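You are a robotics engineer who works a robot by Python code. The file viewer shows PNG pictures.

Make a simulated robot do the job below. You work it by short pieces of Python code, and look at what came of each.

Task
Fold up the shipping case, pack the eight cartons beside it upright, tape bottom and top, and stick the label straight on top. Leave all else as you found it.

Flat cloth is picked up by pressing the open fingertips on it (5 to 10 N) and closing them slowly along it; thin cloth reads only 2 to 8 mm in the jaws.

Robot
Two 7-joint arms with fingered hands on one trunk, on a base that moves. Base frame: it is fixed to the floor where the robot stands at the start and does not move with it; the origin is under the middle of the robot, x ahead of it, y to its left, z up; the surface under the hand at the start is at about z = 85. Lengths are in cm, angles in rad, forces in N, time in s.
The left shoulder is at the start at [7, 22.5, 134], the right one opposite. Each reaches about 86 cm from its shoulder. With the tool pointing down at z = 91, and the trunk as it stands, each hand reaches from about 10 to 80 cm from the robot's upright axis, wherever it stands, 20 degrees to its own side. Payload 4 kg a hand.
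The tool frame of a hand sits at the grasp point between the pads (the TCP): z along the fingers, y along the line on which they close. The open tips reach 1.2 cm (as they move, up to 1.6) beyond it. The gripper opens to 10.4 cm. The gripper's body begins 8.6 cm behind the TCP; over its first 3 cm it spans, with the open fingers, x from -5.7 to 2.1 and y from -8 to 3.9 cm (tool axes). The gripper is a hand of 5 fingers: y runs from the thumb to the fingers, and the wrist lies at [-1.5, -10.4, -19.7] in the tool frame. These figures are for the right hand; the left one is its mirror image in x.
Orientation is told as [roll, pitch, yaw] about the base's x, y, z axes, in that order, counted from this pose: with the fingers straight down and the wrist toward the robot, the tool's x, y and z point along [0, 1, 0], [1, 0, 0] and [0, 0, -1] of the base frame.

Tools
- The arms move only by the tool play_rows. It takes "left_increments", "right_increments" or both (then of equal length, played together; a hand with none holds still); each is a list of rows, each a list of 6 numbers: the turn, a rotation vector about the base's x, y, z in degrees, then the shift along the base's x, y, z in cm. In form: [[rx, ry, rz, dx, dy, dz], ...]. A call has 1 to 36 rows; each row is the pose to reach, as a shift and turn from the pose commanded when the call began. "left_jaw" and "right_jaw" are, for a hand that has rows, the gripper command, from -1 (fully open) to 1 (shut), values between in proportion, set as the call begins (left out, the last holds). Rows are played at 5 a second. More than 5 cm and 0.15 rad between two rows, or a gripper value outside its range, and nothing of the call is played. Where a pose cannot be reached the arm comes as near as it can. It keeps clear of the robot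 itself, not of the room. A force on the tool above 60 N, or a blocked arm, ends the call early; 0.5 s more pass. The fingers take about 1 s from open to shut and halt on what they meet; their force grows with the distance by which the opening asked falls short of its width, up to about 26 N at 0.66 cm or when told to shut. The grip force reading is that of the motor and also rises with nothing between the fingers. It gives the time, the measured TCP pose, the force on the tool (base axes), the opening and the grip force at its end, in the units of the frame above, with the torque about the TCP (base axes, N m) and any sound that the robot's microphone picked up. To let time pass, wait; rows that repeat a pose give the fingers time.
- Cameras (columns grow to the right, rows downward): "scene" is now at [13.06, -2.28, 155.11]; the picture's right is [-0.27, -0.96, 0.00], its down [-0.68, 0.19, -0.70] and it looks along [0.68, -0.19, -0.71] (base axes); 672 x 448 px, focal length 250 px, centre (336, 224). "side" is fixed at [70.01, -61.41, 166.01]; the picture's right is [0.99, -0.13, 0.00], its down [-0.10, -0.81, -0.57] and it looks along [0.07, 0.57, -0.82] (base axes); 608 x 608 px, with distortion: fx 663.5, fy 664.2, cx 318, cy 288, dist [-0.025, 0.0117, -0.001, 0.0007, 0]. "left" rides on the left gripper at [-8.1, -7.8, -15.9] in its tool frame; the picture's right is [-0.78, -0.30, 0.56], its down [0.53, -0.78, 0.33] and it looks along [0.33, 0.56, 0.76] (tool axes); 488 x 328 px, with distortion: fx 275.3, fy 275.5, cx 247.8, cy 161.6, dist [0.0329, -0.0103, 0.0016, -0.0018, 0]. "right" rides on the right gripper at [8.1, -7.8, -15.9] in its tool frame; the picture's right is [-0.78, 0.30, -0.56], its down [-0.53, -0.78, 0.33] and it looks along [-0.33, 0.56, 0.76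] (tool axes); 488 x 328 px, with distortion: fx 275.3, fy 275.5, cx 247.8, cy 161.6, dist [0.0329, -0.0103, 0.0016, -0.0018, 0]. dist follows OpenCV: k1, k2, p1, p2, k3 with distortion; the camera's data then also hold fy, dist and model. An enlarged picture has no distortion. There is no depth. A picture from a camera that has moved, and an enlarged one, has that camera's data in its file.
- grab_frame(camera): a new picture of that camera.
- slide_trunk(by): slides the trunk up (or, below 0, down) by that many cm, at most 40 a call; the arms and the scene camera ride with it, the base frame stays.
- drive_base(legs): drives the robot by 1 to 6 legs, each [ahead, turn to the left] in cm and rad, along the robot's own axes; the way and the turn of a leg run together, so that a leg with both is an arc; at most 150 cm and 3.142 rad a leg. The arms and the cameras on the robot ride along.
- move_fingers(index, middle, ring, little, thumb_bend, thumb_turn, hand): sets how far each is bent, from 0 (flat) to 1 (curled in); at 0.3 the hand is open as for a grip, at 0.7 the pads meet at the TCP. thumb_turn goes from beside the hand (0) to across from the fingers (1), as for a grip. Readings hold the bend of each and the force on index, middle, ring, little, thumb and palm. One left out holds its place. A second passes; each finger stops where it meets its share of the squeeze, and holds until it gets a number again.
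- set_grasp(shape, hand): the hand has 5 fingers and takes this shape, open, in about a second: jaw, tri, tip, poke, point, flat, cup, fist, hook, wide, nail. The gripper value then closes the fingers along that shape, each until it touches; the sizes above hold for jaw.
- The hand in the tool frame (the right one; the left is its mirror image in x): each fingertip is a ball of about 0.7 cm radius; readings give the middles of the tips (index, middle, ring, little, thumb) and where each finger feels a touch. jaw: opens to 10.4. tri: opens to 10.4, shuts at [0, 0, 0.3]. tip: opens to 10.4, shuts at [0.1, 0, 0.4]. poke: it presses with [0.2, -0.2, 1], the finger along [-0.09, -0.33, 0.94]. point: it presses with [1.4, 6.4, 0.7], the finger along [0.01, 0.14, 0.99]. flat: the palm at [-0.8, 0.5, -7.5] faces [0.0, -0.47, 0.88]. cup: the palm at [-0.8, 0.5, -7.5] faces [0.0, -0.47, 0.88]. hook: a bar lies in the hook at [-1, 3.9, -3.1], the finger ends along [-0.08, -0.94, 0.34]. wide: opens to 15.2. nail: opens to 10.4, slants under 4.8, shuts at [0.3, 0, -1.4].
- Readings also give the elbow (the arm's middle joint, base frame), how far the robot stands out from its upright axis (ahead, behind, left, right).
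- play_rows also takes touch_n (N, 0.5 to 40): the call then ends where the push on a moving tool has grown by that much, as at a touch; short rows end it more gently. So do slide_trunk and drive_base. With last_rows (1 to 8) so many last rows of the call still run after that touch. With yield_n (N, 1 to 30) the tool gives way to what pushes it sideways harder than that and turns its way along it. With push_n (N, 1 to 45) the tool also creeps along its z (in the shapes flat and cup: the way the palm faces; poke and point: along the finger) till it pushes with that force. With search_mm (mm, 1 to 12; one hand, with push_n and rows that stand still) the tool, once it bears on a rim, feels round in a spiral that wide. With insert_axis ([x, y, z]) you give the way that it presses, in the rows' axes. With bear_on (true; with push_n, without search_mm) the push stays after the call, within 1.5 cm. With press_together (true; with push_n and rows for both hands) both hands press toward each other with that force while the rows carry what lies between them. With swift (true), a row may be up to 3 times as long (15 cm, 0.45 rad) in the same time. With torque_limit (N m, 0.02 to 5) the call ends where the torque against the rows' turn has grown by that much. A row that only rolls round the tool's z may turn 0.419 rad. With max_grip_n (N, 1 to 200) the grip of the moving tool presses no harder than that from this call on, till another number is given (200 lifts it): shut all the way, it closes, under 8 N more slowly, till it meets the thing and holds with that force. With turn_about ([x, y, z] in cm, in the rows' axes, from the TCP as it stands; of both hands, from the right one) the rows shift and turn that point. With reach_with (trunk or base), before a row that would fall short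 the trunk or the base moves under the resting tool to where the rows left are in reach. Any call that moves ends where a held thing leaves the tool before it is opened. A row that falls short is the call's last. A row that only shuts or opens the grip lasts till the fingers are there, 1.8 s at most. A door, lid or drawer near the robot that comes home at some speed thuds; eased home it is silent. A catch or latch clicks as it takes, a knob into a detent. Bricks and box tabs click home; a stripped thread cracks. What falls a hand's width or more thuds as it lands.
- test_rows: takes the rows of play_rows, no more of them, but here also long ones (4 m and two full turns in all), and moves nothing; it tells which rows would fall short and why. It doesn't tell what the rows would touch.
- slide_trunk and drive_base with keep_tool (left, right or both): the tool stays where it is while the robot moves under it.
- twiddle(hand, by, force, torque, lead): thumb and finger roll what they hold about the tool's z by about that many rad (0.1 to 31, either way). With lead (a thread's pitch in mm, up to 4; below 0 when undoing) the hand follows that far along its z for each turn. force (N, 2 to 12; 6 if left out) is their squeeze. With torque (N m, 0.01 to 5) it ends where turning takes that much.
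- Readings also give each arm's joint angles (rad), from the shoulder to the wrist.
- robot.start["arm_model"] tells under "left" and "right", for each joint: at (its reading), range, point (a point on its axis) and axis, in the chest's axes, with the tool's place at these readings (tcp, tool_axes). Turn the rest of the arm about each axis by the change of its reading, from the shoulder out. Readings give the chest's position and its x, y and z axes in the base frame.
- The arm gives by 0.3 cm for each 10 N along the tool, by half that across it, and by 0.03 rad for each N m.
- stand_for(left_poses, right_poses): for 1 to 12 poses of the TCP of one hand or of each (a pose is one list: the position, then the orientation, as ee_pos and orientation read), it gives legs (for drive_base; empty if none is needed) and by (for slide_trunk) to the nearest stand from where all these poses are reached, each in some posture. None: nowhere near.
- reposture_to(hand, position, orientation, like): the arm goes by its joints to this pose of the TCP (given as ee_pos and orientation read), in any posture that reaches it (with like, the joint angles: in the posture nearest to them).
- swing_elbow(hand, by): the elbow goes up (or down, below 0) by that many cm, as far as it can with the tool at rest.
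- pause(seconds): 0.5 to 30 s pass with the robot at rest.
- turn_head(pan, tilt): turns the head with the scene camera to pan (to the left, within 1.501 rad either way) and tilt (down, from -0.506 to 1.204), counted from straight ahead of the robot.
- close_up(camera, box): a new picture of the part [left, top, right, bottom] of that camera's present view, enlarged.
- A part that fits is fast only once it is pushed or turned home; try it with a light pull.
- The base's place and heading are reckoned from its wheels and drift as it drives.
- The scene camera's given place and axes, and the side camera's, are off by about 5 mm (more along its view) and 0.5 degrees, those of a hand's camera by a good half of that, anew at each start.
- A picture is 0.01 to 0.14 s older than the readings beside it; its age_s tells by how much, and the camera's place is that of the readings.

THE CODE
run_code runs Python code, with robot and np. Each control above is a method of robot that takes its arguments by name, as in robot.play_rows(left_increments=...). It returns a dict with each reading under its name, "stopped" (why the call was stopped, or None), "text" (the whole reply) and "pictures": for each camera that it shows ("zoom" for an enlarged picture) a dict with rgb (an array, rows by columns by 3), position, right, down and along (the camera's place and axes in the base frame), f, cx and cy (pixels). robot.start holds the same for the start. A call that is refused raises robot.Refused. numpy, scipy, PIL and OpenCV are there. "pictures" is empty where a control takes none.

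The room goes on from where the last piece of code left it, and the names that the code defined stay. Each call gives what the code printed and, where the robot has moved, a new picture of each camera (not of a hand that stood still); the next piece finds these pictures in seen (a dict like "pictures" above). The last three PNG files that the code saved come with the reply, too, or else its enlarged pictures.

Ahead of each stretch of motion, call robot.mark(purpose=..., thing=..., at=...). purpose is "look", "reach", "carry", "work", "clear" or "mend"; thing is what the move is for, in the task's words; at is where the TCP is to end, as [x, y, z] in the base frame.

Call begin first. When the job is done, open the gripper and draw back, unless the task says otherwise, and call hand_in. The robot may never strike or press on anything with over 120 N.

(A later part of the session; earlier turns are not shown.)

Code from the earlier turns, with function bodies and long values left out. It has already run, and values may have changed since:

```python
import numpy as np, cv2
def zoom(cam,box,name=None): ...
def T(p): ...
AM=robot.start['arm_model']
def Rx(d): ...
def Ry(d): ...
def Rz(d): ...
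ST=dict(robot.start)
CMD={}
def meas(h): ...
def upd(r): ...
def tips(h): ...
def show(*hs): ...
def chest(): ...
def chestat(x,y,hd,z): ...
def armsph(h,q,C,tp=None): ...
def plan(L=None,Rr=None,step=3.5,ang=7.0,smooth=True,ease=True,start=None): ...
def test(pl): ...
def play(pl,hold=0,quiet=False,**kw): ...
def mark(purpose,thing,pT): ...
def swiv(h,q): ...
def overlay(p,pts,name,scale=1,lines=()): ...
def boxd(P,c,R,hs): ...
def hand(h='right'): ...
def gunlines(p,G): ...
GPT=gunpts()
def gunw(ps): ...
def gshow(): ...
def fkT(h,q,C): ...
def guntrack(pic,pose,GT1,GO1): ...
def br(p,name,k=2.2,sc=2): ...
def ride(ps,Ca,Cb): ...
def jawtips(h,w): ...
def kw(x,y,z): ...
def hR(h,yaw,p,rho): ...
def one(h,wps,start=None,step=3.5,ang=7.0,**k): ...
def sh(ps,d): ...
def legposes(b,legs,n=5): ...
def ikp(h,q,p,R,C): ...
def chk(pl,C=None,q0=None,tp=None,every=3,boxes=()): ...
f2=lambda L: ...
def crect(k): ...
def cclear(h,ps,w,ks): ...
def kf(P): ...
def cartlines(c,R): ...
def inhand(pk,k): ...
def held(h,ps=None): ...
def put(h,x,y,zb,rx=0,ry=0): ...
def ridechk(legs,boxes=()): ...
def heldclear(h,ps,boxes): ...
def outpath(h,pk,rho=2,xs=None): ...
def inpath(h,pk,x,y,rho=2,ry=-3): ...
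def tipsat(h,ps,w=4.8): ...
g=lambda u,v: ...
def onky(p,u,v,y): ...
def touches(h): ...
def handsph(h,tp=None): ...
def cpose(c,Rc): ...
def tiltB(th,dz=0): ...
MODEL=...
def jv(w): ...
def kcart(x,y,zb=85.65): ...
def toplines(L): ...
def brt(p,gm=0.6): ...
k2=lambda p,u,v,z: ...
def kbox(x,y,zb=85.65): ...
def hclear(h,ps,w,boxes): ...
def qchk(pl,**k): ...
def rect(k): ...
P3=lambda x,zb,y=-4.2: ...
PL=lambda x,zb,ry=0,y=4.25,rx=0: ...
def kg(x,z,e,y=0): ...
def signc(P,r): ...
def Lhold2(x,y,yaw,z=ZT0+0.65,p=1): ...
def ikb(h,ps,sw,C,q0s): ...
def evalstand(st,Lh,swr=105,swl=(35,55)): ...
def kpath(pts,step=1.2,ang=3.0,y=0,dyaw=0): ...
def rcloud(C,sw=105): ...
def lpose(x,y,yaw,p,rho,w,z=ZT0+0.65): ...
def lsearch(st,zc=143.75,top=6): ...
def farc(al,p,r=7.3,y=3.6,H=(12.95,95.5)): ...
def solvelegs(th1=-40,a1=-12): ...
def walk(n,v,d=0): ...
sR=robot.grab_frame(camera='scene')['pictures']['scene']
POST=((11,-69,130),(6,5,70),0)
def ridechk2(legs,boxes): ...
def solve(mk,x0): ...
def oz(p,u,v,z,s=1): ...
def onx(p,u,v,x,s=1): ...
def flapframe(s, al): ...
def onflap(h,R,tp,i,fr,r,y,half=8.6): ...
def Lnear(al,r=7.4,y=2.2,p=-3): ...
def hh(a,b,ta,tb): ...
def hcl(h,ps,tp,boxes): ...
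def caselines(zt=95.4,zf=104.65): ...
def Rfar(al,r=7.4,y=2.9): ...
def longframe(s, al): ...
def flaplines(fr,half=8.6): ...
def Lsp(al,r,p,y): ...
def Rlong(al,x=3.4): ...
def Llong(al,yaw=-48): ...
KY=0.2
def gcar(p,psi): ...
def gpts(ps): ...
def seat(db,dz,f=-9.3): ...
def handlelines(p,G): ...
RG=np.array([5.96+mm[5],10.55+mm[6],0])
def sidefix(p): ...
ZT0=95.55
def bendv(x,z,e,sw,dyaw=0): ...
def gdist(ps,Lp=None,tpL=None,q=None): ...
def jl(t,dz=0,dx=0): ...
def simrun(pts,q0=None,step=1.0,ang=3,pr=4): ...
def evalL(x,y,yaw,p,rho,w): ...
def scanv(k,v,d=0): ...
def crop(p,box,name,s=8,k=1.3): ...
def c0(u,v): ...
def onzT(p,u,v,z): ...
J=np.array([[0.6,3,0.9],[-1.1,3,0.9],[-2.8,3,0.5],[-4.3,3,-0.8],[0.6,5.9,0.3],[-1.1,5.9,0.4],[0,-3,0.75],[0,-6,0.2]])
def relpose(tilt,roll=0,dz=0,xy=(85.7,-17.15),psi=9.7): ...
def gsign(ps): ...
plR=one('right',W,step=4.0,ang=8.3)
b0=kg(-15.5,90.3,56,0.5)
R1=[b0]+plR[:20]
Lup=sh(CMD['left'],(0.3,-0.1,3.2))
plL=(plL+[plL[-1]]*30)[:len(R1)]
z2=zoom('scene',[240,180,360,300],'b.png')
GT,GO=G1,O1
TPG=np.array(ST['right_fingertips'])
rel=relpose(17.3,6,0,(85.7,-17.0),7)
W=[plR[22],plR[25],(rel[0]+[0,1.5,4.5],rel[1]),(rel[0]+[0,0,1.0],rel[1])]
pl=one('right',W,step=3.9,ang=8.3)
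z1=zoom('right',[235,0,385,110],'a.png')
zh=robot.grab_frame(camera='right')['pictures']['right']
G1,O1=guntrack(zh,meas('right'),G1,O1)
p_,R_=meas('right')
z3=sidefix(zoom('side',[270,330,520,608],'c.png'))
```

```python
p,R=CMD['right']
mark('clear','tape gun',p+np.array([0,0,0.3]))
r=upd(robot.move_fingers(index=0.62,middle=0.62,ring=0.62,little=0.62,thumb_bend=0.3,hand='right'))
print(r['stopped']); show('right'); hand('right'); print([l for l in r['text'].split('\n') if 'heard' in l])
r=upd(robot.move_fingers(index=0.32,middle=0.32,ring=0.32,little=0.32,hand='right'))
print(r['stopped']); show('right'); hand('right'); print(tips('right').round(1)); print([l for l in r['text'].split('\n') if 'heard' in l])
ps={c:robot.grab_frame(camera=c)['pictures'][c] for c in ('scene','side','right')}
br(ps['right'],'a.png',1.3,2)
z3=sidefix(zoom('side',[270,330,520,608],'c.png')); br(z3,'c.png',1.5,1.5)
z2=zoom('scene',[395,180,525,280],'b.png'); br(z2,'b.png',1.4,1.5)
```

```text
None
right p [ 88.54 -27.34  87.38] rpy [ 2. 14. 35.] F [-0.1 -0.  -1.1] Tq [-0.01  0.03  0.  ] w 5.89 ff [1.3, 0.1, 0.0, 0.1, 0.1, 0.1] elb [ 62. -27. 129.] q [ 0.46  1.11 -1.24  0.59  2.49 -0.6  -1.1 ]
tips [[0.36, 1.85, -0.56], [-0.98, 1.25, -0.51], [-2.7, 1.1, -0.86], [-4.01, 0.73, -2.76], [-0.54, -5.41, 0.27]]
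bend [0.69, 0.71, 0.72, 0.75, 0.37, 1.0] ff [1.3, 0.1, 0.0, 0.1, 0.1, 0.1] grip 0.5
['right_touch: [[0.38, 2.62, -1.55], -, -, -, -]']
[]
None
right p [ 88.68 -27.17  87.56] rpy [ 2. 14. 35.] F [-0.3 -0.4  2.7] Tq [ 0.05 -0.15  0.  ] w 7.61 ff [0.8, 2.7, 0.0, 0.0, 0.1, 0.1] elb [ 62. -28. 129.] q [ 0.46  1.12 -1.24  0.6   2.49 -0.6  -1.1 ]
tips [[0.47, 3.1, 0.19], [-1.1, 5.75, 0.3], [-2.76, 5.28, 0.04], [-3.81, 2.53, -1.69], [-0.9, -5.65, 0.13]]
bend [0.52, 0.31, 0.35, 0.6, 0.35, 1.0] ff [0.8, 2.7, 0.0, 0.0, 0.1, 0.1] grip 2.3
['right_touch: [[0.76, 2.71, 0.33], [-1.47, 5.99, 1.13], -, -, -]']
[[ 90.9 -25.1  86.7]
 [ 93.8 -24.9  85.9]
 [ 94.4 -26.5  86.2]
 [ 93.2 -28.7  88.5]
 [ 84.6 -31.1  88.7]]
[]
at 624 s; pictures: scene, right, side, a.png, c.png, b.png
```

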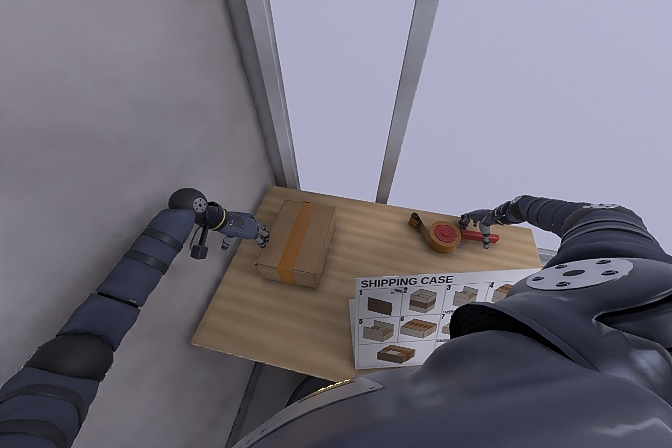

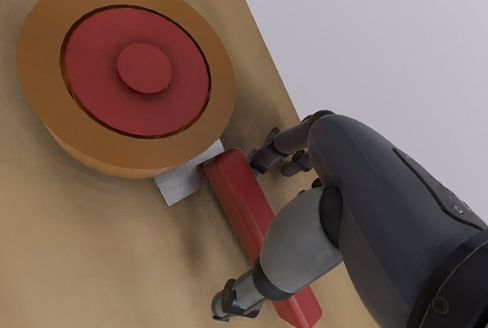

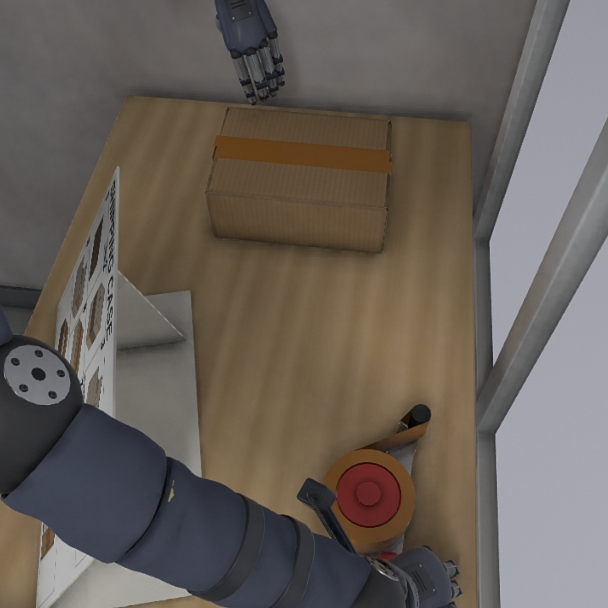

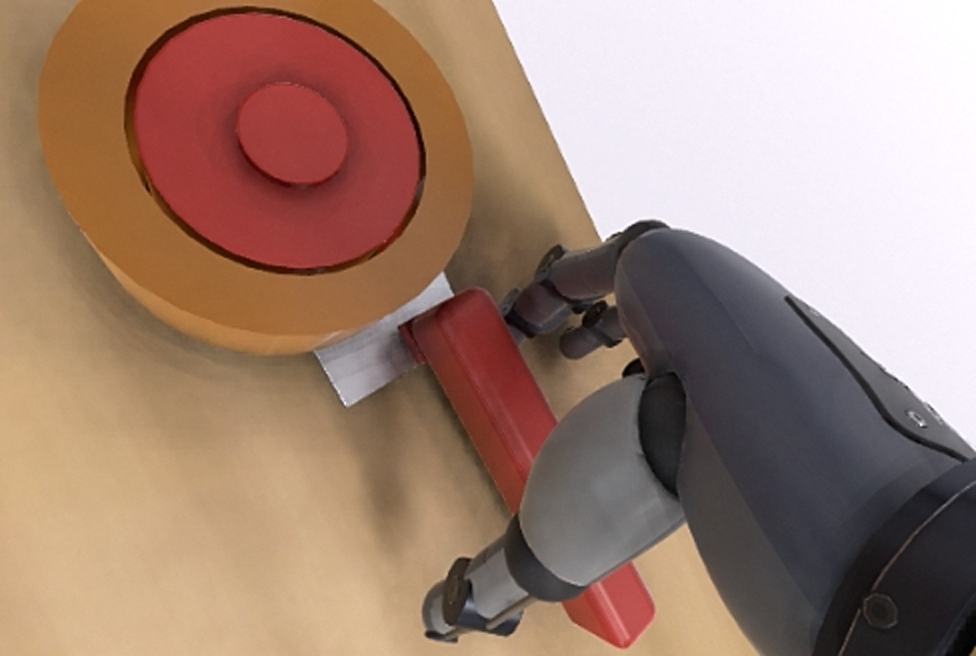

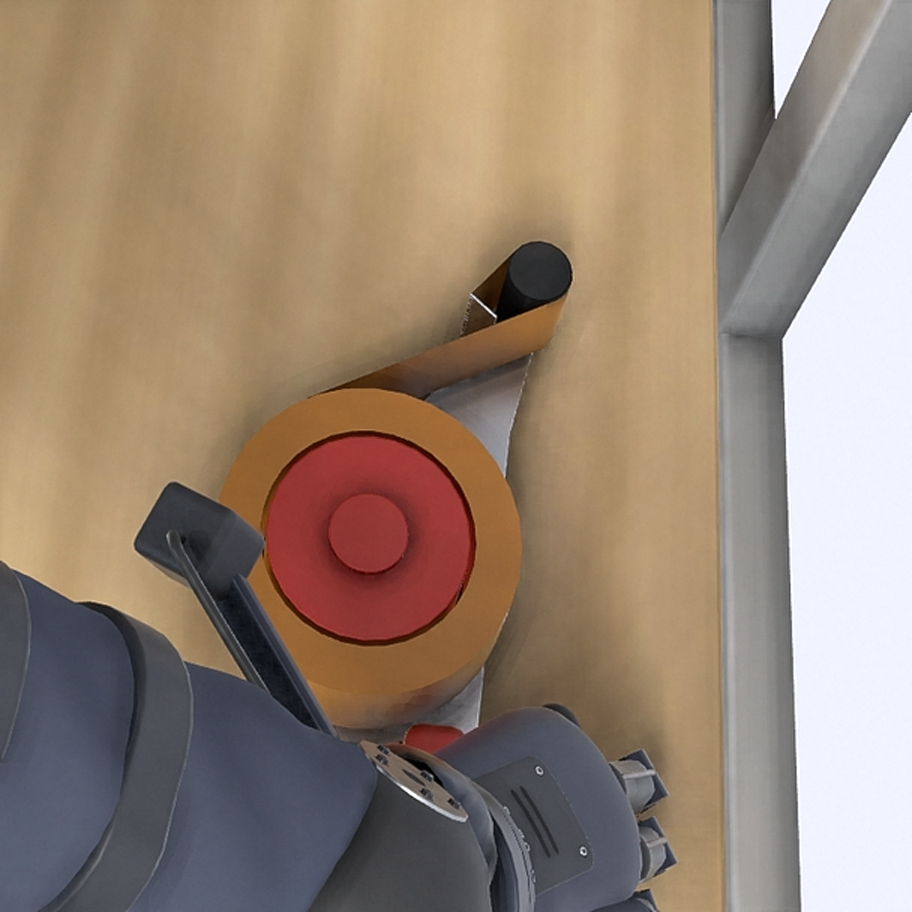

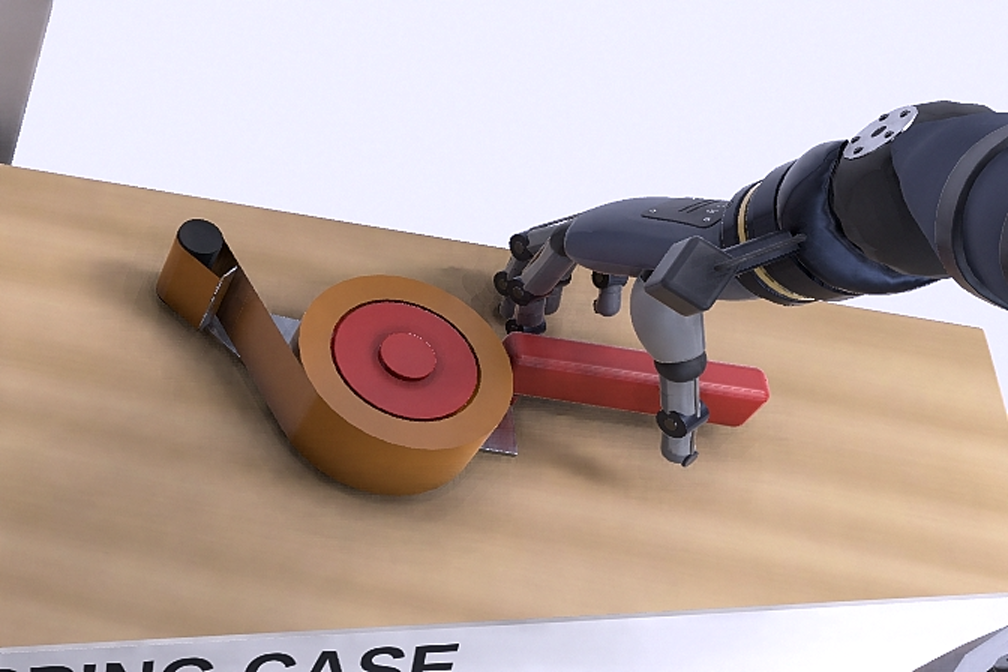

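```python
def zT(p,u,v,z,s): return onzT(p,(u+.5)/s-.5,(v+.5)/s-.5,z)
for p,s,a,b_ in ((z3,1.5,(369,531),(540,270)),(z2,1.5,(408,355),(199,240))):
    c_=zT(p,*a,90.7,s); r_=zT(p,*b_,90.4,s); d=r_-c_
    print(c_.round(2),r_.round(2),'psi %.1f'%(np.degrees(np.arctan2(d[1],d[0])-np.arctan2(RG[1],RG[0]))))
zs=zoom('scene',[350,290,520,375],'a.png'); br(zs,'a.png',1.1,1.6)
zs2=zoom('scene',[368,335,424,372],'b.png'); br(zs2,'b.png',1.2,1.5)
print(POST)
```

```text
[ 85.31 -17.11  90.7 ] [91.01 -6.39 90.4 ] psi 1.8
[ 86.29 -17.3   90.7 ] [91.73 -6.45 90.4 ] psi 3.2
((11, -69, 130), (6, 5, 70), 0)
at 624 s; pictures: a.png, b.png
```

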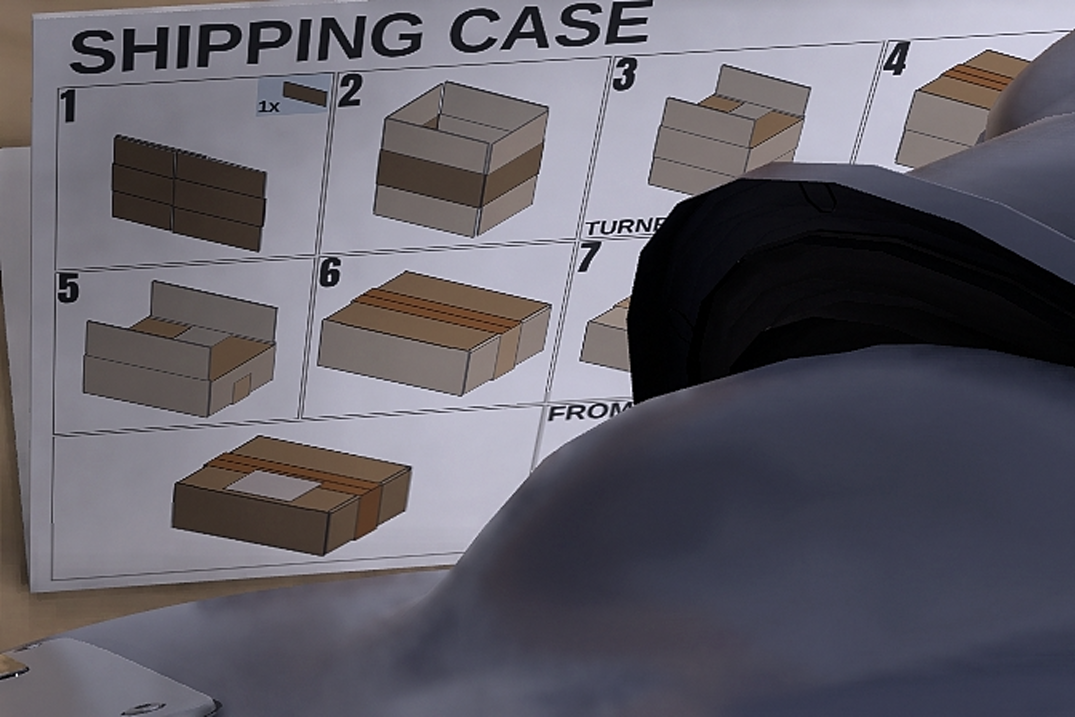

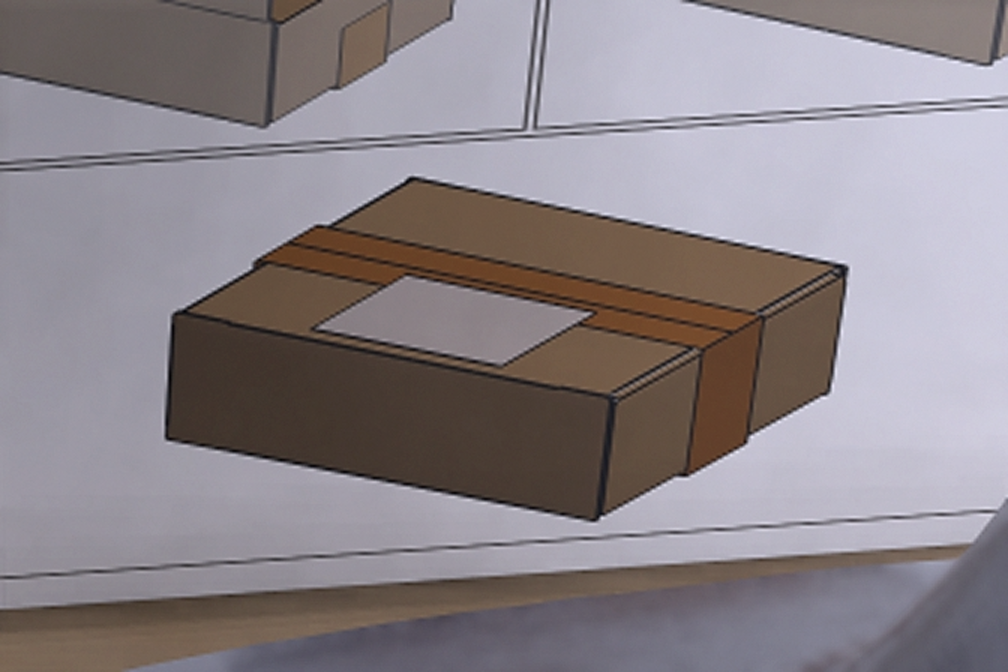

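```python
RU=np.array([[0,-1,0],[0,0,-1],[1,0,0.]]).T   # palm up, fingers along +x
def RUP(g=0,pitch=0,roll=0): return Rz(g)@Ry(pitch)@Rx(roll)@RU
print((RUP(0,17)@[0,0,1]).round(2))
PRN=((45.9,-44.8,88.6),(5.3,5.8,3.6),0); TAB=((67,1,83),(32,52.3,2),0); CB=(kw(0,0,90.3),(13.2,9.2,5.25),KY)
tpR=jawtips('right',1.0); rgR=np.array(AM['right']['range']); rgL=np.array(AM['left']['range'])
def torso(P,r_,C):
    Pc=(P-C[0])@C[1]; a=Pc.copy(); a[:,2]=np.maximum(0,Pc[:,2]-3); a[:,1]=np.maximum(0,np.abs(Pc[:,1])-4)
    return (np.linalg.norm(a,axis=1)-12.5-r_)[3:].min()
def envc(h,q,C,tp,boxes=(PRN,TAB,CB,POST)):
    P,r_=armsph(h,q,C,tp); n=18
    d=[signc(P,r_),torso(P,r_,C),(55.3-P[:,1]-r_).min()]+[(boxd(P[:n],np.array(b[0]),Rz(b[2]),np.array(b[1]))-r_[:n]).min() for b in boxes]
    return min(d),int(np.argmin(d))
def bestq(h,ps,C,tp,sws=(-10,15,40,65,90),seeds=None):
    rg=np.array(AM[h]['range']); out=[]
    for sw in sws:
        q,er=ikb(h,ps,sw,C,seeds or [[0.5,0.3,-0.5,1.6,-1.0,-0.6,-0.5],[0.5,0.3,-0.5,1.6,1.0,0.6,-2.0],[0.5,0.3,-0.5,1.6,-2.0,0.6,1.0]])
        if er<0.01: out.append((min((q-rg[:,0]).min(),(rg[:,1]-q).min()),*envc(h,q,C,tp),sw,q))
    return out
pick=lambda g:(np.array([38.4,-44.6,92.3]),RUP(g))
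place=lambda g:(kw(-4.6,-4.6,98.6),Rz(KY)@Ry(17)@RUP(g))
for st in ((19.6,4.3,37,143.4),(19.6,4.3,0,143.4),(8,8,0,140),(5,0,0,135)):
    C_=chestat(*st); print(st)
    for nm,ps in (('pick',pick(0)),('place',place(0))):
        for o in bestq('right',ps,C_,tpR): print('  ',nm,'mg %.2f cl %.1f(%d) sw %d'%o[:4],o[4].round(1))
```

```text
[ 0.96  0.   -0.29]
(19.6, 4.3, 37, 143.4)
   pick mg 0.03 cl 0.6(1) sw 15 [-0.3 -0.   2.5  1.1 -2.1  1.7 -2. ]
   pick mg 0.21 cl -2.3(1) sw 40 [-0.4 -0.2  2.1  1.1 -1.7  1.5 -1.9]
   pick mg 0.15 cl -1.8(1) sw 90 [-0.9 -0.3  1.3  1.1 -1.   1.  -2. ]
   place mg 0.19 cl -2.0(1) sw -10 [ 0.1 -0.2 -0.5  1.5 -0.7 -1.4 -2. ]
   place mg 0.40 cl 0.4(0) sw 15 [ 0.3  0.  -0.8  1.5 -0.4 -1.6 -1.8]
   place mg 0.33 cl -1.5(0) sw 40 [ 0.5  0.2 -1.1  1.5 -0.1 -1.7 -1.5]
   place mg 0.35 cl 3.0(0) sw 65 [ 0.8  0.3 -1.5  1.5  0.3 -1.7 -1.1]
   place mg 0.48 cl 5.7(0) sw 90 [ 1.1  0.2 -1.9  1.5  0.6 -1.5 -0.9]
(19.6, 4.3, 0, 143.4)
   pick mg 0.22 cl 1.6(1) sw -10 [ 0.2 -0.1  2.   1.6 -2.4  1.8 -2. ]
   pick mg 0.19 cl -4.0(1) sw 15 [-0.1 -0.2  1.7  1.6 -2.1  1.5 -1.8]
   pick mg 0.22 cl -2.3(1) sw 40 [-0.4 -0.2  1.3  1.6 -1.8  1.2 -1.7]
   pick mg 0.36 cl 0.7(1) sw 65 [-0.7 -0.   0.9  1.6 -1.5  0.9 -1.7]
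   pick mg 0.26 cl 3.7(1) sw 90 [-0.9  0.2  0.6  1.6 -1.1  0.6 -1.8]
(8, 8, 0, 140)
   pick mg 0.28 cl 1.4(1) sw -10 [ 0.1 -0.1  1.6  1.6 -2.3  1.5 -1.6]
   pick mg 0.33 cl -0.1(1) sw 15 [-0.2 -0.1  1.2  1.6 -2.1  1.3 -1.4]
   pick mg 0.47 cl 2.2(1) sw 40 [-0.5  0.1  0.9  1.6 -1.8  1.  -1.3]
   pick mg 0.47 cl 5.0(1) sw 65 [-0.7  0.3  0.6  1.6 -1.6  0.6 -1.3]
   pick mg 0.30 cl 8.2(1) sw 90 [-0.8  0.5  0.4  1.6 -1.2  0.3 -1.4]
(5, 0, 0, 135)
   pick mg 0.03 cl -6.1(1) sw -10 [ 0.  -0.4  1.4  2.  -2.3  1.5 -1.4]
   pick mg 0.16 cl -5.6(1) sw 15 [-0.3 -0.2  1.   2.  -2.2  1.2 -1.2]
   pick mg 0.39 cl 0.9(1) sw 40 [-0.6 -0.   0.7  2.  -2.   0.8 -1. ]
   pick mg 0.36 cl 4.8(1) sw 65 [-0.8  0.3  0.5  2.  -2.   0.5 -0.7]
   pick mg 0.21 cl 8.7(1) sw 90 [-0.9  0.6  0.3  2.  -2.4  0.2 -0.1]
at 624 s; pictures: none, as the robot has not moved
```

```python
for st in ((19.6,4.3,-15,143.4),(19.6,4.3,-30,143.4),(19.6,4.3,-45,143.4),(10,-3,-10,143.4),(5,-6,0,143.4),(5,-6,15,143.4),(0,-10,20,143.4)):
    C_=chestat(*st); print(st)
    for g in (0,):
        for o in bestq('right',pick(g),C_,tpR,sws=(15,40,65)): print('  pick',g,'mg %.2f cl %.1f(%d) sw %d'%o[:4],o[4].round(1),armsph('right',o[4],C_)[0][7].round(0))
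for st in ((19.6,4.3,25,143.4),(19.6,4.3,45,143.4),(19.6,4.3,55,143.4),(12,12,25,143.4),(15,20,15,143.4)):
    C_=chestat(*st); print(st)
    for o in bestq('right',place(0),C_,tpR,sws=(15,40,65,90)): print('  place','mg %.2f cl %.1f(%d) sw %d'%o[:4],o[4].round(1),armsph('right',o[4],C_)[0][7].round(0))
```

```text
(19.6, 4.3, -15, 143.4)
  pick 0 mg 0.22 cl -3.8(1) sw 15 [-0.2 -0.2  1.2  1.6 -2.1  1.3 -1.7] [ 15. -13. 111.]
  pick 0 mg 0.38 cl 0.9(1) sw 40 [-0.5 -0.   0.8  1.6 -1.8  1.  -1.6] [  7. -17. 113.]
  pick 0 mg 0.48 cl 4.1(1) sw 65 [-0.7  0.2  0.5  1.6 -1.5  0.7 -1.5] [  1. -22. 117.]
(19.6, 4.3, -30, 143.4)
  pick 0 mg 0.37 cl 0.5(1) sw 15 [-0.3 -0.   0.7  1.6 -2.   1.2 -1.5] [  8. -15. 111.]
  pick 0 mg 0.63 cl 4.1(1) sw 40 [-0.4  0.2  0.4  1.6 -1.8  0.9 -1.4] [  1. -20. 113.]
  pick 0 mg 0.67 cl 7.7(1) sw 65 [-0.5  0.5  0.1  1.6 -1.6  0.5 -1.3] [ -4. -27. 117.]
(19.6, 4.3, -45, 143.4)
  pick 0 mg 0.52 cl 3.1(1) sw 15 [-0.2  0.1  0.2  1.5 -2.1  1.  -1.4] [  3. -17. 111.]
  pick 0 mg 0.81 cl 6.6(1) sw 40 [-0.2  0.4 -0.1  1.5 -1.8  0.7 -1.2] [ -3. -23. 113.]
  pick 0 mg 1.01 cl 9.9(1) sw 65 [-0.1  0.7 -0.5  1.5 -1.6  0.4 -1.2] [ -6. -30. 117.]
(10, -3, -10, 143.4)
  pick 0 mg 0.15 cl -5.8(1) sw 15 [-0.4 -0.3  0.8  1.7 -2.1  1.  -1.5] [  4. -18. 113.]
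  pick 0 mg 0.41 cl 1.0(1) sw 40 [-0.6  0.   0.5  1.7 -1.9  0.7 -1.3] [ -3. -25. 115.]
  pick 0 mg 0.47 cl 5.0(1) sw 65 [-0.7  0.3  0.2  1.7 -1.9  0.3 -1.1] [ -7. -34. 118.]
(5, -6, 0, 143.4)
  pick 0 mg 0.09 cl -7.6(1) sw 15 [-0.4 -0.3  0.9  1.8 -2.1  0.9 -1.4] [  1. -20. 113.]
  pick 0 mg 0.34 cl 0.0(1) sw 40 [-0.6 -0.1  0.5  1.8 -2.   0.6 -1.2] [ -5. -27. 115.]
  pick 0 mg 0.43 cl 4.1(1) sw 65 [-0.7  0.2  0.2  1.8 -2.1  0.3 -0.8] [ -8. -37. 118.]
(5, -6, 15, 143.4)
  pick 0 mg 0.04 cl -7.5(1) sw 40 [-0.5 -0.4  1.1  1.7 -1.9  0.9 -1.5] [  2. -20. 115.]
  pick 0 mg 0.24 cl -1.1(1) sw 65 [-0.7 -0.2  0.7  1.7 -1.7  0.5 -1.4] [ -3. -27. 118.]
(0, -10, 20, 143.4)
  pick 0 mg 0.05 cl -6.4(1) sw 40 [-0.5 -0.3  0.9  1.8 -1.9  0.7 -1.3] [ -3. -25. 115.]
  pick 0 mg 0.29 cl -0.4(1) sw 65 [-0.8 -0.1  0.6  1.8 -1.9  0.3 -1.1] [ -7. -34. 118.]
(19.6, 4.3, 25, 143.4)
  place mg 0.27 cl 1.9(0) sw 15 [ 0.4 -0.1 -0.9  1.3 -0.4 -1.5 -1.8] [ 45.  -2. 113.]
  place mg 0.39 cl -0.3(0) sw 40 [ 0.6 -0.  -1.3  1.3 -0.1 -1.6 -1.5] [ 52.  -3. 117.]
  place mg 0.43 cl 2.5(0) sw 65 [ 0.9  0.  -1.6  1.3  0.3 -1.6 -1.2] [ 58.  -2. 122.]
  place mg 0.37 cl 5.7(0) sw 90 [ 1.1 -0.  -2.   1.3  0.6 -1.4 -1. ] [ 61.   2. 128.]
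(19.6, 4.3, 45, 143.4)
  place mg 0.36 cl -0.3(0) sw 15 [ 0.2  0.1 -0.7  1.6 -0.4 -1.6 -1.7] [ 48.  -3. 111.]
  place mg 0.28 cl -2.4(0) sw 40 [ 0.4  0.3 -1.   1.6 -0.1 -1.7 -1.4] [ 57.  -3. 115.]
  place mg 0.30 cl 3.5(0) sw 65 [ 0.7  0.4 -1.5  1.6  0.2 -1.7 -1.1] [ 63.   0. 121.]
  place mg 0.43 cl 5.7(0) sw 90 [ 1.1  0.4 -1.9  1.6  0.6 -1.6 -0.8] [ 67.   5. 128.]
(19.6, 4.3, 55, 143.4)
  place mg 0.34 cl -0.9(0) sw 15 [ 0.1  0.2 -0.5  1.8 -0.4 -1.7 -1.7] [ 48.  -3. 111.]
  place mg 0.24 cl -2.6(0) sw 40 [ 0.3  0.4 -0.9  1.8 -0.1 -1.8 -1.4] [ 58.  -2. 114.]
  place mg 0.26 cl 4.2(0) sw 65 [ 0.6  0.6 -1.3  1.8  0.2 -1.7 -1. ] [ 66.   1. 120.]
  place mg 0.38 cl 5.7(0) sw 90 [ 1.   0.6 -1.8  1.8  0.5 -1.6 -0.7] [ 70.   7. 128.]
(12, 12, 25, 143.4)
  place mg 0.42 cl 3.8(1) sw 15 [ 0.3  0.  -0.7  1.5 -0.4 -1.4 -2. ] [ 38.  -0. 112.]
  place mg 0.51 cl 2.0(0) sw 40 [ 0.5  0.2 -1.1  1.5 -0.1 -1.5 -1.7] [ 46.  -3. 116.]
  place mg 0.53 cl 2.3(0) sw 65 [ 0.8  0.3 -1.5  1.5  0.2 -1.5 -1.4] [ 52.  -2. 121.]
  place mg 0.64 cl 5.7(0) sw 90 [ 1.1  0.3 -1.9  1.5  0.5 -1.4 -1.1] [ 57.   1. 128.]
(15, 20, 15, 143.4)
  place mg 0.48 cl 3.7(1) sw 15 [ 0.2  0.1 -0.8  1.6 -0.3 -1.4 -2.1] [ 36.   1. 111.]
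  place mg 0.52 cl 2.5(0) sw 40 [ 0.5  0.3 -1.1  1.6 -0.1 -1.5 -1.8] [ 44.  -2. 115.]
  place mg 0.53 cl 2.1(0) sw 65 [ 0.8  0.3 -1.5  1.6  0.2 -1.5 -1.4] [ 52.  -2. 121.]
  place mg 0.61 cl 5.7(0) sw 90 [ 1.1  0.3 -2.   1.6  0.4 -1.4 -1.1] [ 57.   1. 128.]
at 624 s; pictures: none, as the robot has not moved
```

```python
C=chest(); B0=(C[0][0],C[0][1],np.degrees(np.arctan2(C[1][1,0],C[1][0,0]))); print(np.round(B0,1),C[0][2])
def keepsim(Lps,hd1,q0=None,hd0=None,pr=True,z=None):
    q=np.array(ST['left_joint angles'] if q0 is None else q0); hd0=B0[2] if hd0 is None else hd0; o=[]
    for hd in np.linspace(hd0,hd1,26):
        Cb=chestat(B0[0],B0[1],hd,z or C[0][2]); q,e1,e2=ikp('left',q,*Lps,Cb); P,r_=armsph('left',q,Cb)
        o.append((hd,max(e1,e2*20),(55.3-P[:,1]-r_).min(),signc(P,r_),torso(P,r_,Cb),*P[7],*q))
    o=np.array(o)
    if pr:
        for x in o[::5]: print('  hd %.0f err %.1f wall %.1f sign %.1f torso %.1f'%tuple(x[:5]),'elb',x[5:8].round(0),x[8:].round(1))
    return q,o
pin,tpP,iP=lpose(4.5,-4.6,-60,10,6,9.2,z=ZT0+0.7)
hov=sh(pin,(0,3,6)); print(pin[0].round(1))
for nm,Lps in (('here',CMD['left']),('hover',hov),('mid',(np.array([66,36,106.]),hR('left',-45,10,0)))):
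  for m in ([.5,.5],[.6,1]):
    MODEL[:]=m; q=np.array(ST['left_joint angles'])
    if nm!='here':
        for s_ in one('left',[Lps],step=3): q,_,_=ikp('left',q,*s_,C)
    print(nm,m); q,o=keepsim(Lps,-38,q,pr=m[0]==.5); print('   min wall %.1f'%o[:,2].min()); q,o=keepsim(Lps,37,q,hd0=-38,pr=False); print('   back: min wall %.1f'%o[:,2].min(),o[-1,5:8].round(0))
MODEL[:]=[.5,.5]
```

```text
[19.5  4.4 37.2] 143.57
[73.7 31.2 97.6]
here [0.5, 0.5]
  hd 37 err 0.0 wall 2.6 sign 28.4 torso 9.8 elb [ 26.  47. 122.] [ 0.8  0.3 -0.9  1.2  1.1 -1.3 -1.2]
  hd 22 err 0.0 wall -1.7 sign 28.4 torso 12.1 elb [ 26.  52. 122.] [ 0.6  0.6 -0.8  1.5  1.1 -1.3 -1. ]
  hd 7 err 0.0 wall -5.9 sign 28.4 torso 13.9 elb [ 27.  56. 127.] [ 0.3  1.  -0.6  1.7  1.2 -1.1 -0.9]
  hd -8 err 0.0 wall -8.4 sign 28.4 torso 15.5 elb [ 35.  58. 142.] [-0.3  1.6 -0.4  1.9  1.5 -0.5 -0.8]
  hd -23 err 0.0 wall -3.6 sign 28.4 torso 14.8 elb [ 44.  53. 150.] [ 0.5  1.9 -1.6  1.9  2.4 -0.1 -1.5]
  hd -38 err 0.0 wall -0.4 sign 28.4 torso 12.2 elb [ 42.  50. 149.] [ 1.2  2.2 -2.3  1.9  2.4 -0.3 -1.7]
   min wall -8.6
   back: min wall -8.8 [ 26.  49. 125.]
here [0.6, 1]
   min wall -8.6
   back: min wall -8.9 [ 26.  50. 126.]
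hover [0.5, 0.5]
  hd 37 err 0.0 wall 11.3 sign 24.6 torso 6.9 elb [ 39.  39. 130.] [ 1.1 -0.2 -1.1  0.6  1.2 -1.2 -1.2]
  hd 22 err 0.0 wall 3.8 sign 24.6 torso 10.9 elb [ 39.  46. 127.] [ 1.   0.3 -1.1  1.1  1.2 -1.2 -0.9]
  hd 7 err 0.0 wall -0.7 sign 24.6 torso 13.4 elb [ 40.  50. 127.] [ 0.8  0.7 -1.   1.4  1.3 -1.1 -0.7]
  hd -8 err 0.0 wall -3.8 sign 24.6 torso 14.9 elb [ 43.  54. 132.] [ 0.6  1.1 -0.8  1.6  1.4 -0.9 -0.6]
  hd -23 err 0.0 wall -2.5 sign 24.6 torso 15.5 elb [ 49.  52. 144.] [ 0.2  1.6 -0.9  1.8  1.7 -0.4 -0.6]
  hd -38 err 0.0 wall 2.9 sign 24.6 torso 14.3 elb [ 53.  47. 150.] [ 0.8  1.9 -1.7  1.8  2.4 -0.2 -1.3]
   min wall -4.3
   back: min wall -4.3 [ 39.  39. 130.]
hover [0.6, 1]
   min wall -4.4
   back: min wall -4.4 [ 39.  40. 131.]
mid [0.5, 0.5]
  hd 37 err 0.0 wall 6.0 sign 24.8 torso 8.5 elb [ 31.  44. 124.] [ 0.9  0.1 -0.9  1.2  1.  -1.4 -0.7]
  hd 22 err 0.0 wall 1.8 sign 24.8 torso 11.0 elb [ 32.  48. 122.] [ 0.7  0.4 -0.7  1.5  1.  -1.4 -0.5]
  hd 7 err 0.0 wall -2.1 sign 24.8 torso 12.9 elb [ 33.  52. 123.] [ 0.5  0.8 -0.5  1.7  1.1 -1.3 -0.4]
  hd -8 err 0.0 wall -6.3 sign 24.8 torso 14.6 elb [ 35.  56. 132.] [-0.1  1.2 -0.2  1.9  1.3 -1.  -0.3]
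  hd -23 err 0.0 wall -0.9 sign 24.8 torso 11.3 elb [ 32.  51. 127.] [-0.7  0.8  0.7  2.   1.2 -1.2 -0.5]
  hd -38 err 0.0 wall 9.6 sign 24.8 torso 6.2 elb [ 32.  40. 120.] [-0.7  0.4  1.1  2.   1.1 -1.5 -0.8]
   min wall -7.0
   back: min wall 3.1 [ 32.  41. 122.]
mid [0.6, 1]
   min wall -7.4
   back: min wall -6.2 [ 22.  56. 154.]
at 624 s; pictures: none, as the robot has not moved
```

```python
HD=-35; CP_=chestat(B0[0],B0[1],HD,143.5); C=chest(); qn=np.array(ST['right_joint angles'])
seedP=[[-0.3,0.5,-0.1,1.6,1.45,-0.7,1.9]]
for sw in (40,55,70):
    q,er=ikb('right',pick(0),sw,CP_,seedP); print('pick',sw,round(er,3),q.round(2),envc('right',q,CP_,tpR))
    # follow upward to riding pose
    st={'right':pick(0)}
    for tgt in ((np.array([39,-40,119.]),RUP(0)),(np.array([45,-38,119.]),RUP(0,10)),(np.array([48,-34,119.]),RUP(-15,15))):
        q2=q.copy()
        for s_ in plan(None,[sh(pick(0),(-2,0,8)),tgt],step=3,start=st)['right']: q2,e1,e2=ikp('right',q2,*s_,CP_)
        print('    ride',tgt[0],q2.round(2),'sw %.0f'%swiv('right',q2),np.round(envc('right',q2,CP_,tpR),1),'elb',armsph('right',q2,CP_)[0][7].round(0),'at37',ride(tgt,CP_,C)[0].round(0))
pre=(kw(-5.5,-4.6,104),Rz(KY)@Ry(17)@RUP(0))
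for sw in (75,90):
    qp,er=ikb('right',pre,sw,C,[[1.1,0.3,-1.9,1.5,0.6,-1.5,-0.9]]); print('preplace',sw,qp.round(2),envc('right',qp,C,tpR))
def rpyU(R):
    z=R[:,2]; y=R[:,1]; return 'yaw %.0f pitch %.0f ydown %.2f'%(np.degrees(np.arctan2(z[1],z[0])),np.degrees(-np.arcsin(z[2])),-y[2])
for t in np.linspace(0,1,9):
    q=q2+(qp-q2)*t; ps=fkT('right',q,C); print(round(t,2),ps[0].round(0),rpyU(ps[1]),np.round(envc('right',q,C,tpR),1))
print()
for t in np.linspace(0,1,9):
    q=qn+(q2-qn)*t; ps=fkT('right',q,C); print(round(t,2),ps[0].round(0),rpyU(ps[1]),np.round(envc('right',q,C,tpR),1),'cam',(ps[0]+ps[1]@[8.1,-7.8,-15.9]).round(0))
```

```text
pick 40 0.0 [-0.35  0.3   0.2   1.56  1.31 -0.8   1.81] (np.float64(5.1296451636385), 1)
    ride [ 39. -40. 119.] [-0.38  0.34  0.43  2.44  1.03 -1.34  2.63] sw 31 [5.8 1. ] elb [ -2. -22. 114.] at37 [ 68.   9. 119.]
    ride [ 45. -38. 119.] [-0.04  0.16  0.2   2.43  0.66 -1.75  2.73] sw 10 [4.1 1. ] elb [ 10. -23. 111.] at37 [ 68.  16. 119.]
    ride [ 48. -34. 119.] [-0.   -0.2  -0.06  2.48  0.01 -1.86  2.79] sw -13 [-3.3  1. ] elb [ 18. -14. 111.] at37 [ 65.  20. 119.]
pick 55 0.0 [-0.37  0.48  0.02  1.56  1.45 -0.61  1.86] (np.float64(7.288046132667912), 1)
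    ride [ 39. -40. 119.] [-0.41  0.42  0.4   2.44  1.04 -1.26  2.68] sw 37 [6.8 1. ] elb [ -4. -24. 116.] at37 [ 68.   9. 119.]
    ride [ 45. -38. 119.] [-0.04  0.16  0.2   2.43  0.67 -1.74  2.74] sw 11 [4.2 1. ] elb [ 10. -23. 111.] at37 [ 68.  16. 119.]
    ride [ 48. -34. 119.] [-0.   -0.2  -0.06  2.48  0.01 -1.86  2.79] sw -13 [-3.3  1. ] elb [ 18. -14. 111.] at37 [ 65.  20. 119.]
pick 70 0.0 [-0.35  0.66 -0.18  1.56  1.62 -0.42  1.88] (np.float64(9.334747636476713), 1)
    ride [ 39. -40. 119.] [-0.43  0.46  0.39  2.44  1.05 -1.22  2.7 ] sw 39 [7.2 1. ] elb [ -5. -25. 116.] at37 [ 68.   9. 119.]
    ride [ 45. -38. 119.] [-0.04  0.17  0.2   2.43  0.67 -1.74  2.74] sw 11 [4.3 1. ] elb [  9. -23. 111.] at37 [ 68.  16. 119.]
    ride [ 48. -34. 119.] [-0.   -0.2  -0.06  2.48  0.01 -1.86  2.79] sw -13 [-3.3  1. ] elb [ 18. -14. 111.] at37 [ 65.  20. 119.]
preplace 75 [ 1.    0.28 -1.66  1.68  0.46 -1.74 -1.02] (np.float64(7.40279321455957), 0)
preplace 90 [ 1.19  0.24 -1.89  1.68  0.64 -1.63 -0.85] (np.float64(7.402793216884294), 0)
0.0 [ 65.  20. 119.] yaw 57 pitch 15 ydown 0.97 [-3.3  1. ]
0.12 [ 59.  30. 123.] yaw 88 pitch 14 ydown 0.89 [0.7 1. ]
0.25 [ 52.  35. 124.] yaw 115 pitch 25 ydown 0.62 [2.5 1. ]
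0.38 [ 46.  38. 122.] yaw 137 pitch 46 ydown 0.27 [1. 0.]
0.5 [ 43.  37. 117.] yaw 160 pitch 72 ydown 0.07 [-0.2  0. ]
0.62 [ 44.  35. 112.] yaw -48 pitch 78 ydown 0.14 [2.7 0. ]
0.75 [ 49.  32. 108.] yaw -22 pitch 53 ydown 0.44 [7.1 0. ]
0.88 [ 57.  30. 105.] yaw -10 pitch 32 ydown 0.78 [9.9 1. ]
1.0 [ 66.  26. 104.] yaw 0 pitch 17 ydown 0.96 [7.4 0. ]

0.0 [ 89. -27.  87.] yaw -153 pitch 76 ydown 0.24 [7.1 0. ] cam [ 81. -23. 105.]
0.12 [77. -8. 83.] yaw 169 pitch 54 ydown 0.40 [3.3 0. ] cam [ 77.  -9. 103.]
0.25 [65.  6. 85.] yaw 170 pitch 34 ydown 0.55 [0. 0.] cam [ 72.   5. 103.]
0.38 [56. 16. 90.] yaw 172 pitch 23 ydown 0.68 [-2.6  0. ] cam [ 66.  16. 106.]
0.5 [51. 24. 96.] yaw 168 pitch 19 ydown 0.76 [-3.5  0. ] cam [ 62.  23. 112.]
0.62 [ 50.  29. 103.] yaw 154 pitch 19 ydown 0.82 [-1.6  0. ] cam [ 62.  27. 118.]
0.75 [ 53.  32. 109.] yaw 129 pitch 19 ydown 0.86 [2.2 0. ] cam [ 64.  25. 124.]
0.88 [ 59.  29. 115.] yaw 96 pitch 16 ydown 0.93 [1.7 1. ] cam [ 66.  17. 129.]
1.0 [ 65.  20. 119.] yaw 57 pitch 15 ydown 0.97 [-3.3  1. ] cam [ 64.   4. 131.]
at 624 s; pictures: none, as the robot has not moved
```

```python
WR=np.array([-1.5,-10.4,-19.7])
def follow(h,q,ps,C_,tp,every=4,tag=''):
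    rg=np.array(AM[h]['range']); mn=[9,99,0,0]
    for i,s_ in enumerate(ps):
        q,e1,e2=ikp(h,q,*s_,C_); mg=min((q-rg[:,0]).min(),(rg[:,1]-q).min()); cl=envc(h,q,C_,tp); P,r_=armsph(h,q,C_,tp)
        mn=[min(mn[0],mg),min(mn[1],cl[0]),max(mn[2],e1,e2*20),max(mn[3],(P[:,0]+r_).max())]
        if every and(i%every==0 or i==len(ps)-1): print('  ',i,s_[0].round(0),rpyU(s_[1]),q.round(2),'sw %.0f cl %.1f(%d)'%(swiv(h,q),*cl),'elb',P[7].round(0))
    print(tag,'n',len(ps),'margin %.2f clear %.1f err %.1f xmax %.1f'%tuple(mn)); return q
cur=CMD['right']
look=(np.array([86,8,116.]),RUP(82,14))
W1=[sh(cur,(0.5,0.3,4)),(np.array([87,-25,98.]),Rz(-20)@cur[1]),(np.array([82,-18,105.]),RUP(140,62)),(np.array([82,-6,111.]),RUP(105,38)),look]
p1=one('right',W1,step=4.2,ang=8.4)
for m in ([.5,.5],):
    MODEL[:]=m; q1=follow('right',qn.copy(),p1,C,jawtips('right',8),tag='lift')
print('cam',look[0]+look[1]@[8.1,-7.8,-15.9])
rd=ride(look,C,CP_); print('at pick stand',rd[0].round(1),rpyU(rd[1]),'cam',(rd[0]+rd[1]@[8.1,-7.8,-15.9]).round(0))
p2=plan(None,[(np.array([38,-50,104.]),RUP(3,8)),sh(pick(0),(-5,0,0.5)),pick(0)],step=4,start={'right':rd})['right']
q2=follow('right',q1,p2,CP_,tpR,tag='down')
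rd2=(np.array([50,-49,118.]),RUP(-5,12))
p3=plan(None,[sh(pick(0),(-1.5,0,4)),(np.array([41,-48,106.]),RUP(0,5)),rd2],step=4,start={'right':pick(0)})['right']
q3=follow('right',q2,p3,CP_,tpR,tag='up')
rd3=ride(rd2,CP_,C)
p4=plan(None,[(np.array([75,24,113.]),RUP(35,20)),pre,place(0)],step=4,start={'right':rd3})['right']
q4=follow('right',q3,p4,C,tpR,every=2,tag='place')
print([onzT(sR,u/2,v/2,67).round(0) for u,v in ((830,540),(870,570),(930,515),(950,812),(1005,595),(1075,622),(778,630))])
```

```text
0 [ 89. -27.  89.] yaw -155 pitch 77 ydown 0.23 [ 0.45  1.17 -1.19  0.67  2.42 -0.61 -1.03] sw 123 cl 8.5(0) elb [ 62. -29. 131.]
   4 [ 86. -24. 100.] yaw 175 pitch 74 ydown 0.27 [ 0.68  1.57 -1.44  1.41  1.55 -0.47  0.49] sw 126 cl 14.7(0) elb [ 60. -35. 142.]
   8 [ 82. -20. 104.] yaw 148 pitch 65 ydown 0.42 [ 0.75  1.62 -1.36  1.62  1.34 -0.86  1.29] sw 118 cl 15.5(1) elb [ 59. -35. 144.]
   12 [ 82. -13. 108.] yaw 120 pitch 50 ydown 0.64 [ 0.83  1.58 -1.27  1.62  1.6  -1.1   1.68] sw 108 cl 15.6(1) elb [ 60. -35. 143.]
   16 [ 83.  -1. 113.] yaw 96 pitch 29 ydown 0.87 [ 0.88  1.52 -1.22  1.69  1.86 -0.97  2.11] sw 103 cl 15.6(1) elb [ 61. -34. 142.]
   19 [ 86.   8. 116.] yaw 82 pitch 14 ydown 0.97 [ 0.9   1.4  -1.2   1.69  1.88 -0.73  2.4 ] sw 97 cl 15.7(1) elb [ 63. -31. 139.]
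lift n 20 margin 0.44 clear 8.5 err 0.0 xmax 98.0
cam [ 92.14  -6.54 127.41]
at pick stand [ 43.3 -57.8 115.9] yaw 10 pitch 14 ydown 0.97 cam [ 31. -68. 127.]
   0 [ 43. -57. 115.] yaw 9 pitch 13 ydown 0.97 [ 0.86  1.42 -1.22  1.74  1.88 -0.65  2.41] sw 100 cl 4.7(6) elb [ -2. -48. 140.]
   4 [ 37. -49. 103.] yaw 3 pitch 7 ydown 0.99 [ 0.41  1.4  -1.26  1.84  1.95 -0.06  2.24] sw 118 cl 11.7(6) elb [ -3. -46. 137.]
   8 [ 36. -45.  92.] yaw 0 pitch -0 ydown 1.00 [-0.37  0.84 -0.36  1.58  2.05 -0.26  1.61] sw 89 cl 11.2(1) elb [ -7. -34. 122.]
   9 [ 38. -45.  92.] yaw 0 pitch -0 ydown 1.00 [-0.25  0.86 -0.48  1.56  2.   -0.2   1.7 ] sw 88 cl 11.5(1) elb [ -5. -36. 122.]
down n 10 margin 0.57 clear 4.7 err 0.0 xmax 43.9
   0 [ 37. -45.  94.] yaw 0 pitch -0 ydown 1.00 [-0.3   0.93 -0.47  1.64  2.01 -0.17  1.74] sw 93 cl 12.1(1) elb [ -6. -37. 123.]
   4 [ 42. -48. 107.] yaw -1 pitch 6 ydown 0.99 [ 1.55  1.33 -2.41  1.98  2.7   0.16  1.74] sw 124 cl 9.6(6) elb [  2. -49. 142.]
   8 [ 50. -49. 118.] yaw -5 pitch 12 ydown 0.98 [ 2.35  1.23 -2.55  2.4   2.84  0.59  1.26] sw 108 cl 9.8(6) elb [  3. -49. 151.]
up n 9 margin 0.02 clear 9.2 err 25.8 xmax 54.1
   0 [ 79.  18. 118.] yaw 64 pitch 13 ydown 0.98 [ 2.35  1.13 -2.55  2.4   2.84  0.6   1.47] sw 112 cl 15.4(1) elb [ 66. -26. 153.]
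   2 [ 78.  21. 116.] yaw 52 pitch 16 ydown 0.96 [ 2.29  0.69 -2.55  2.38  2.84  0.72  2.16] sw 129 cl 13.7(1) elb [ 67. -13. 160.]
   4 [ 76.  24. 114.] yaw 39 pitch 19 ydown 0.95 [ 2.38  0.09 -2.55  2.42  2.84  0.71  2.98] sw 153 cl 8.8(1) elb [ 59.   4. 166.]
   6 [ 73.  25. 111.] yaw 26 pitch 19 ydown 0.94 [ 2.24 -0.04 -2.55  2.47  2.84  0.98  2.98] sw 153 cl 8.0(1) elb [ 59.   9. 163.]
   8 [ 68.  26. 108.] yaw 13 pitch 18 ydown 0.95 [ 0.24  0.04 -0.63  1.88  2.78  1.73  0.94] sw 11 cl 2.6(0) elb [ 46.  -4. 112.]
   10 [ 66.  26. 104.] yaw 0 pitch 17 ydown 0.96 [ 0.15 -0.16 -0.57  1.68  2.5   1.64  1.1 ] sw -4 cl 0.0(1) elb [ 40.  -0. 112.]
   12 [67. 26. 99.] yaw 0 pitch 17 ydown 0.96 [ 0.15 -0.12 -0.58  1.53  2.54  1.5   1.21] sw -1 cl 0.9(1) elb [ 41.  -1. 112.]
place n 13 margin 0.02 clear 0.0 err 32.1 xmax 74.5
[array([  53., -115.,   67.]), array([  41., -110.,   67.]), array([  32., -140.,   67.]), array([ 15., -64.,  67.]), array([  12., -120.,   67.]), array([  -3., -120.,   67.]), array([ 54., -81.,  67.])]
at 624 s; pictures: none, as the robot has not moved
```

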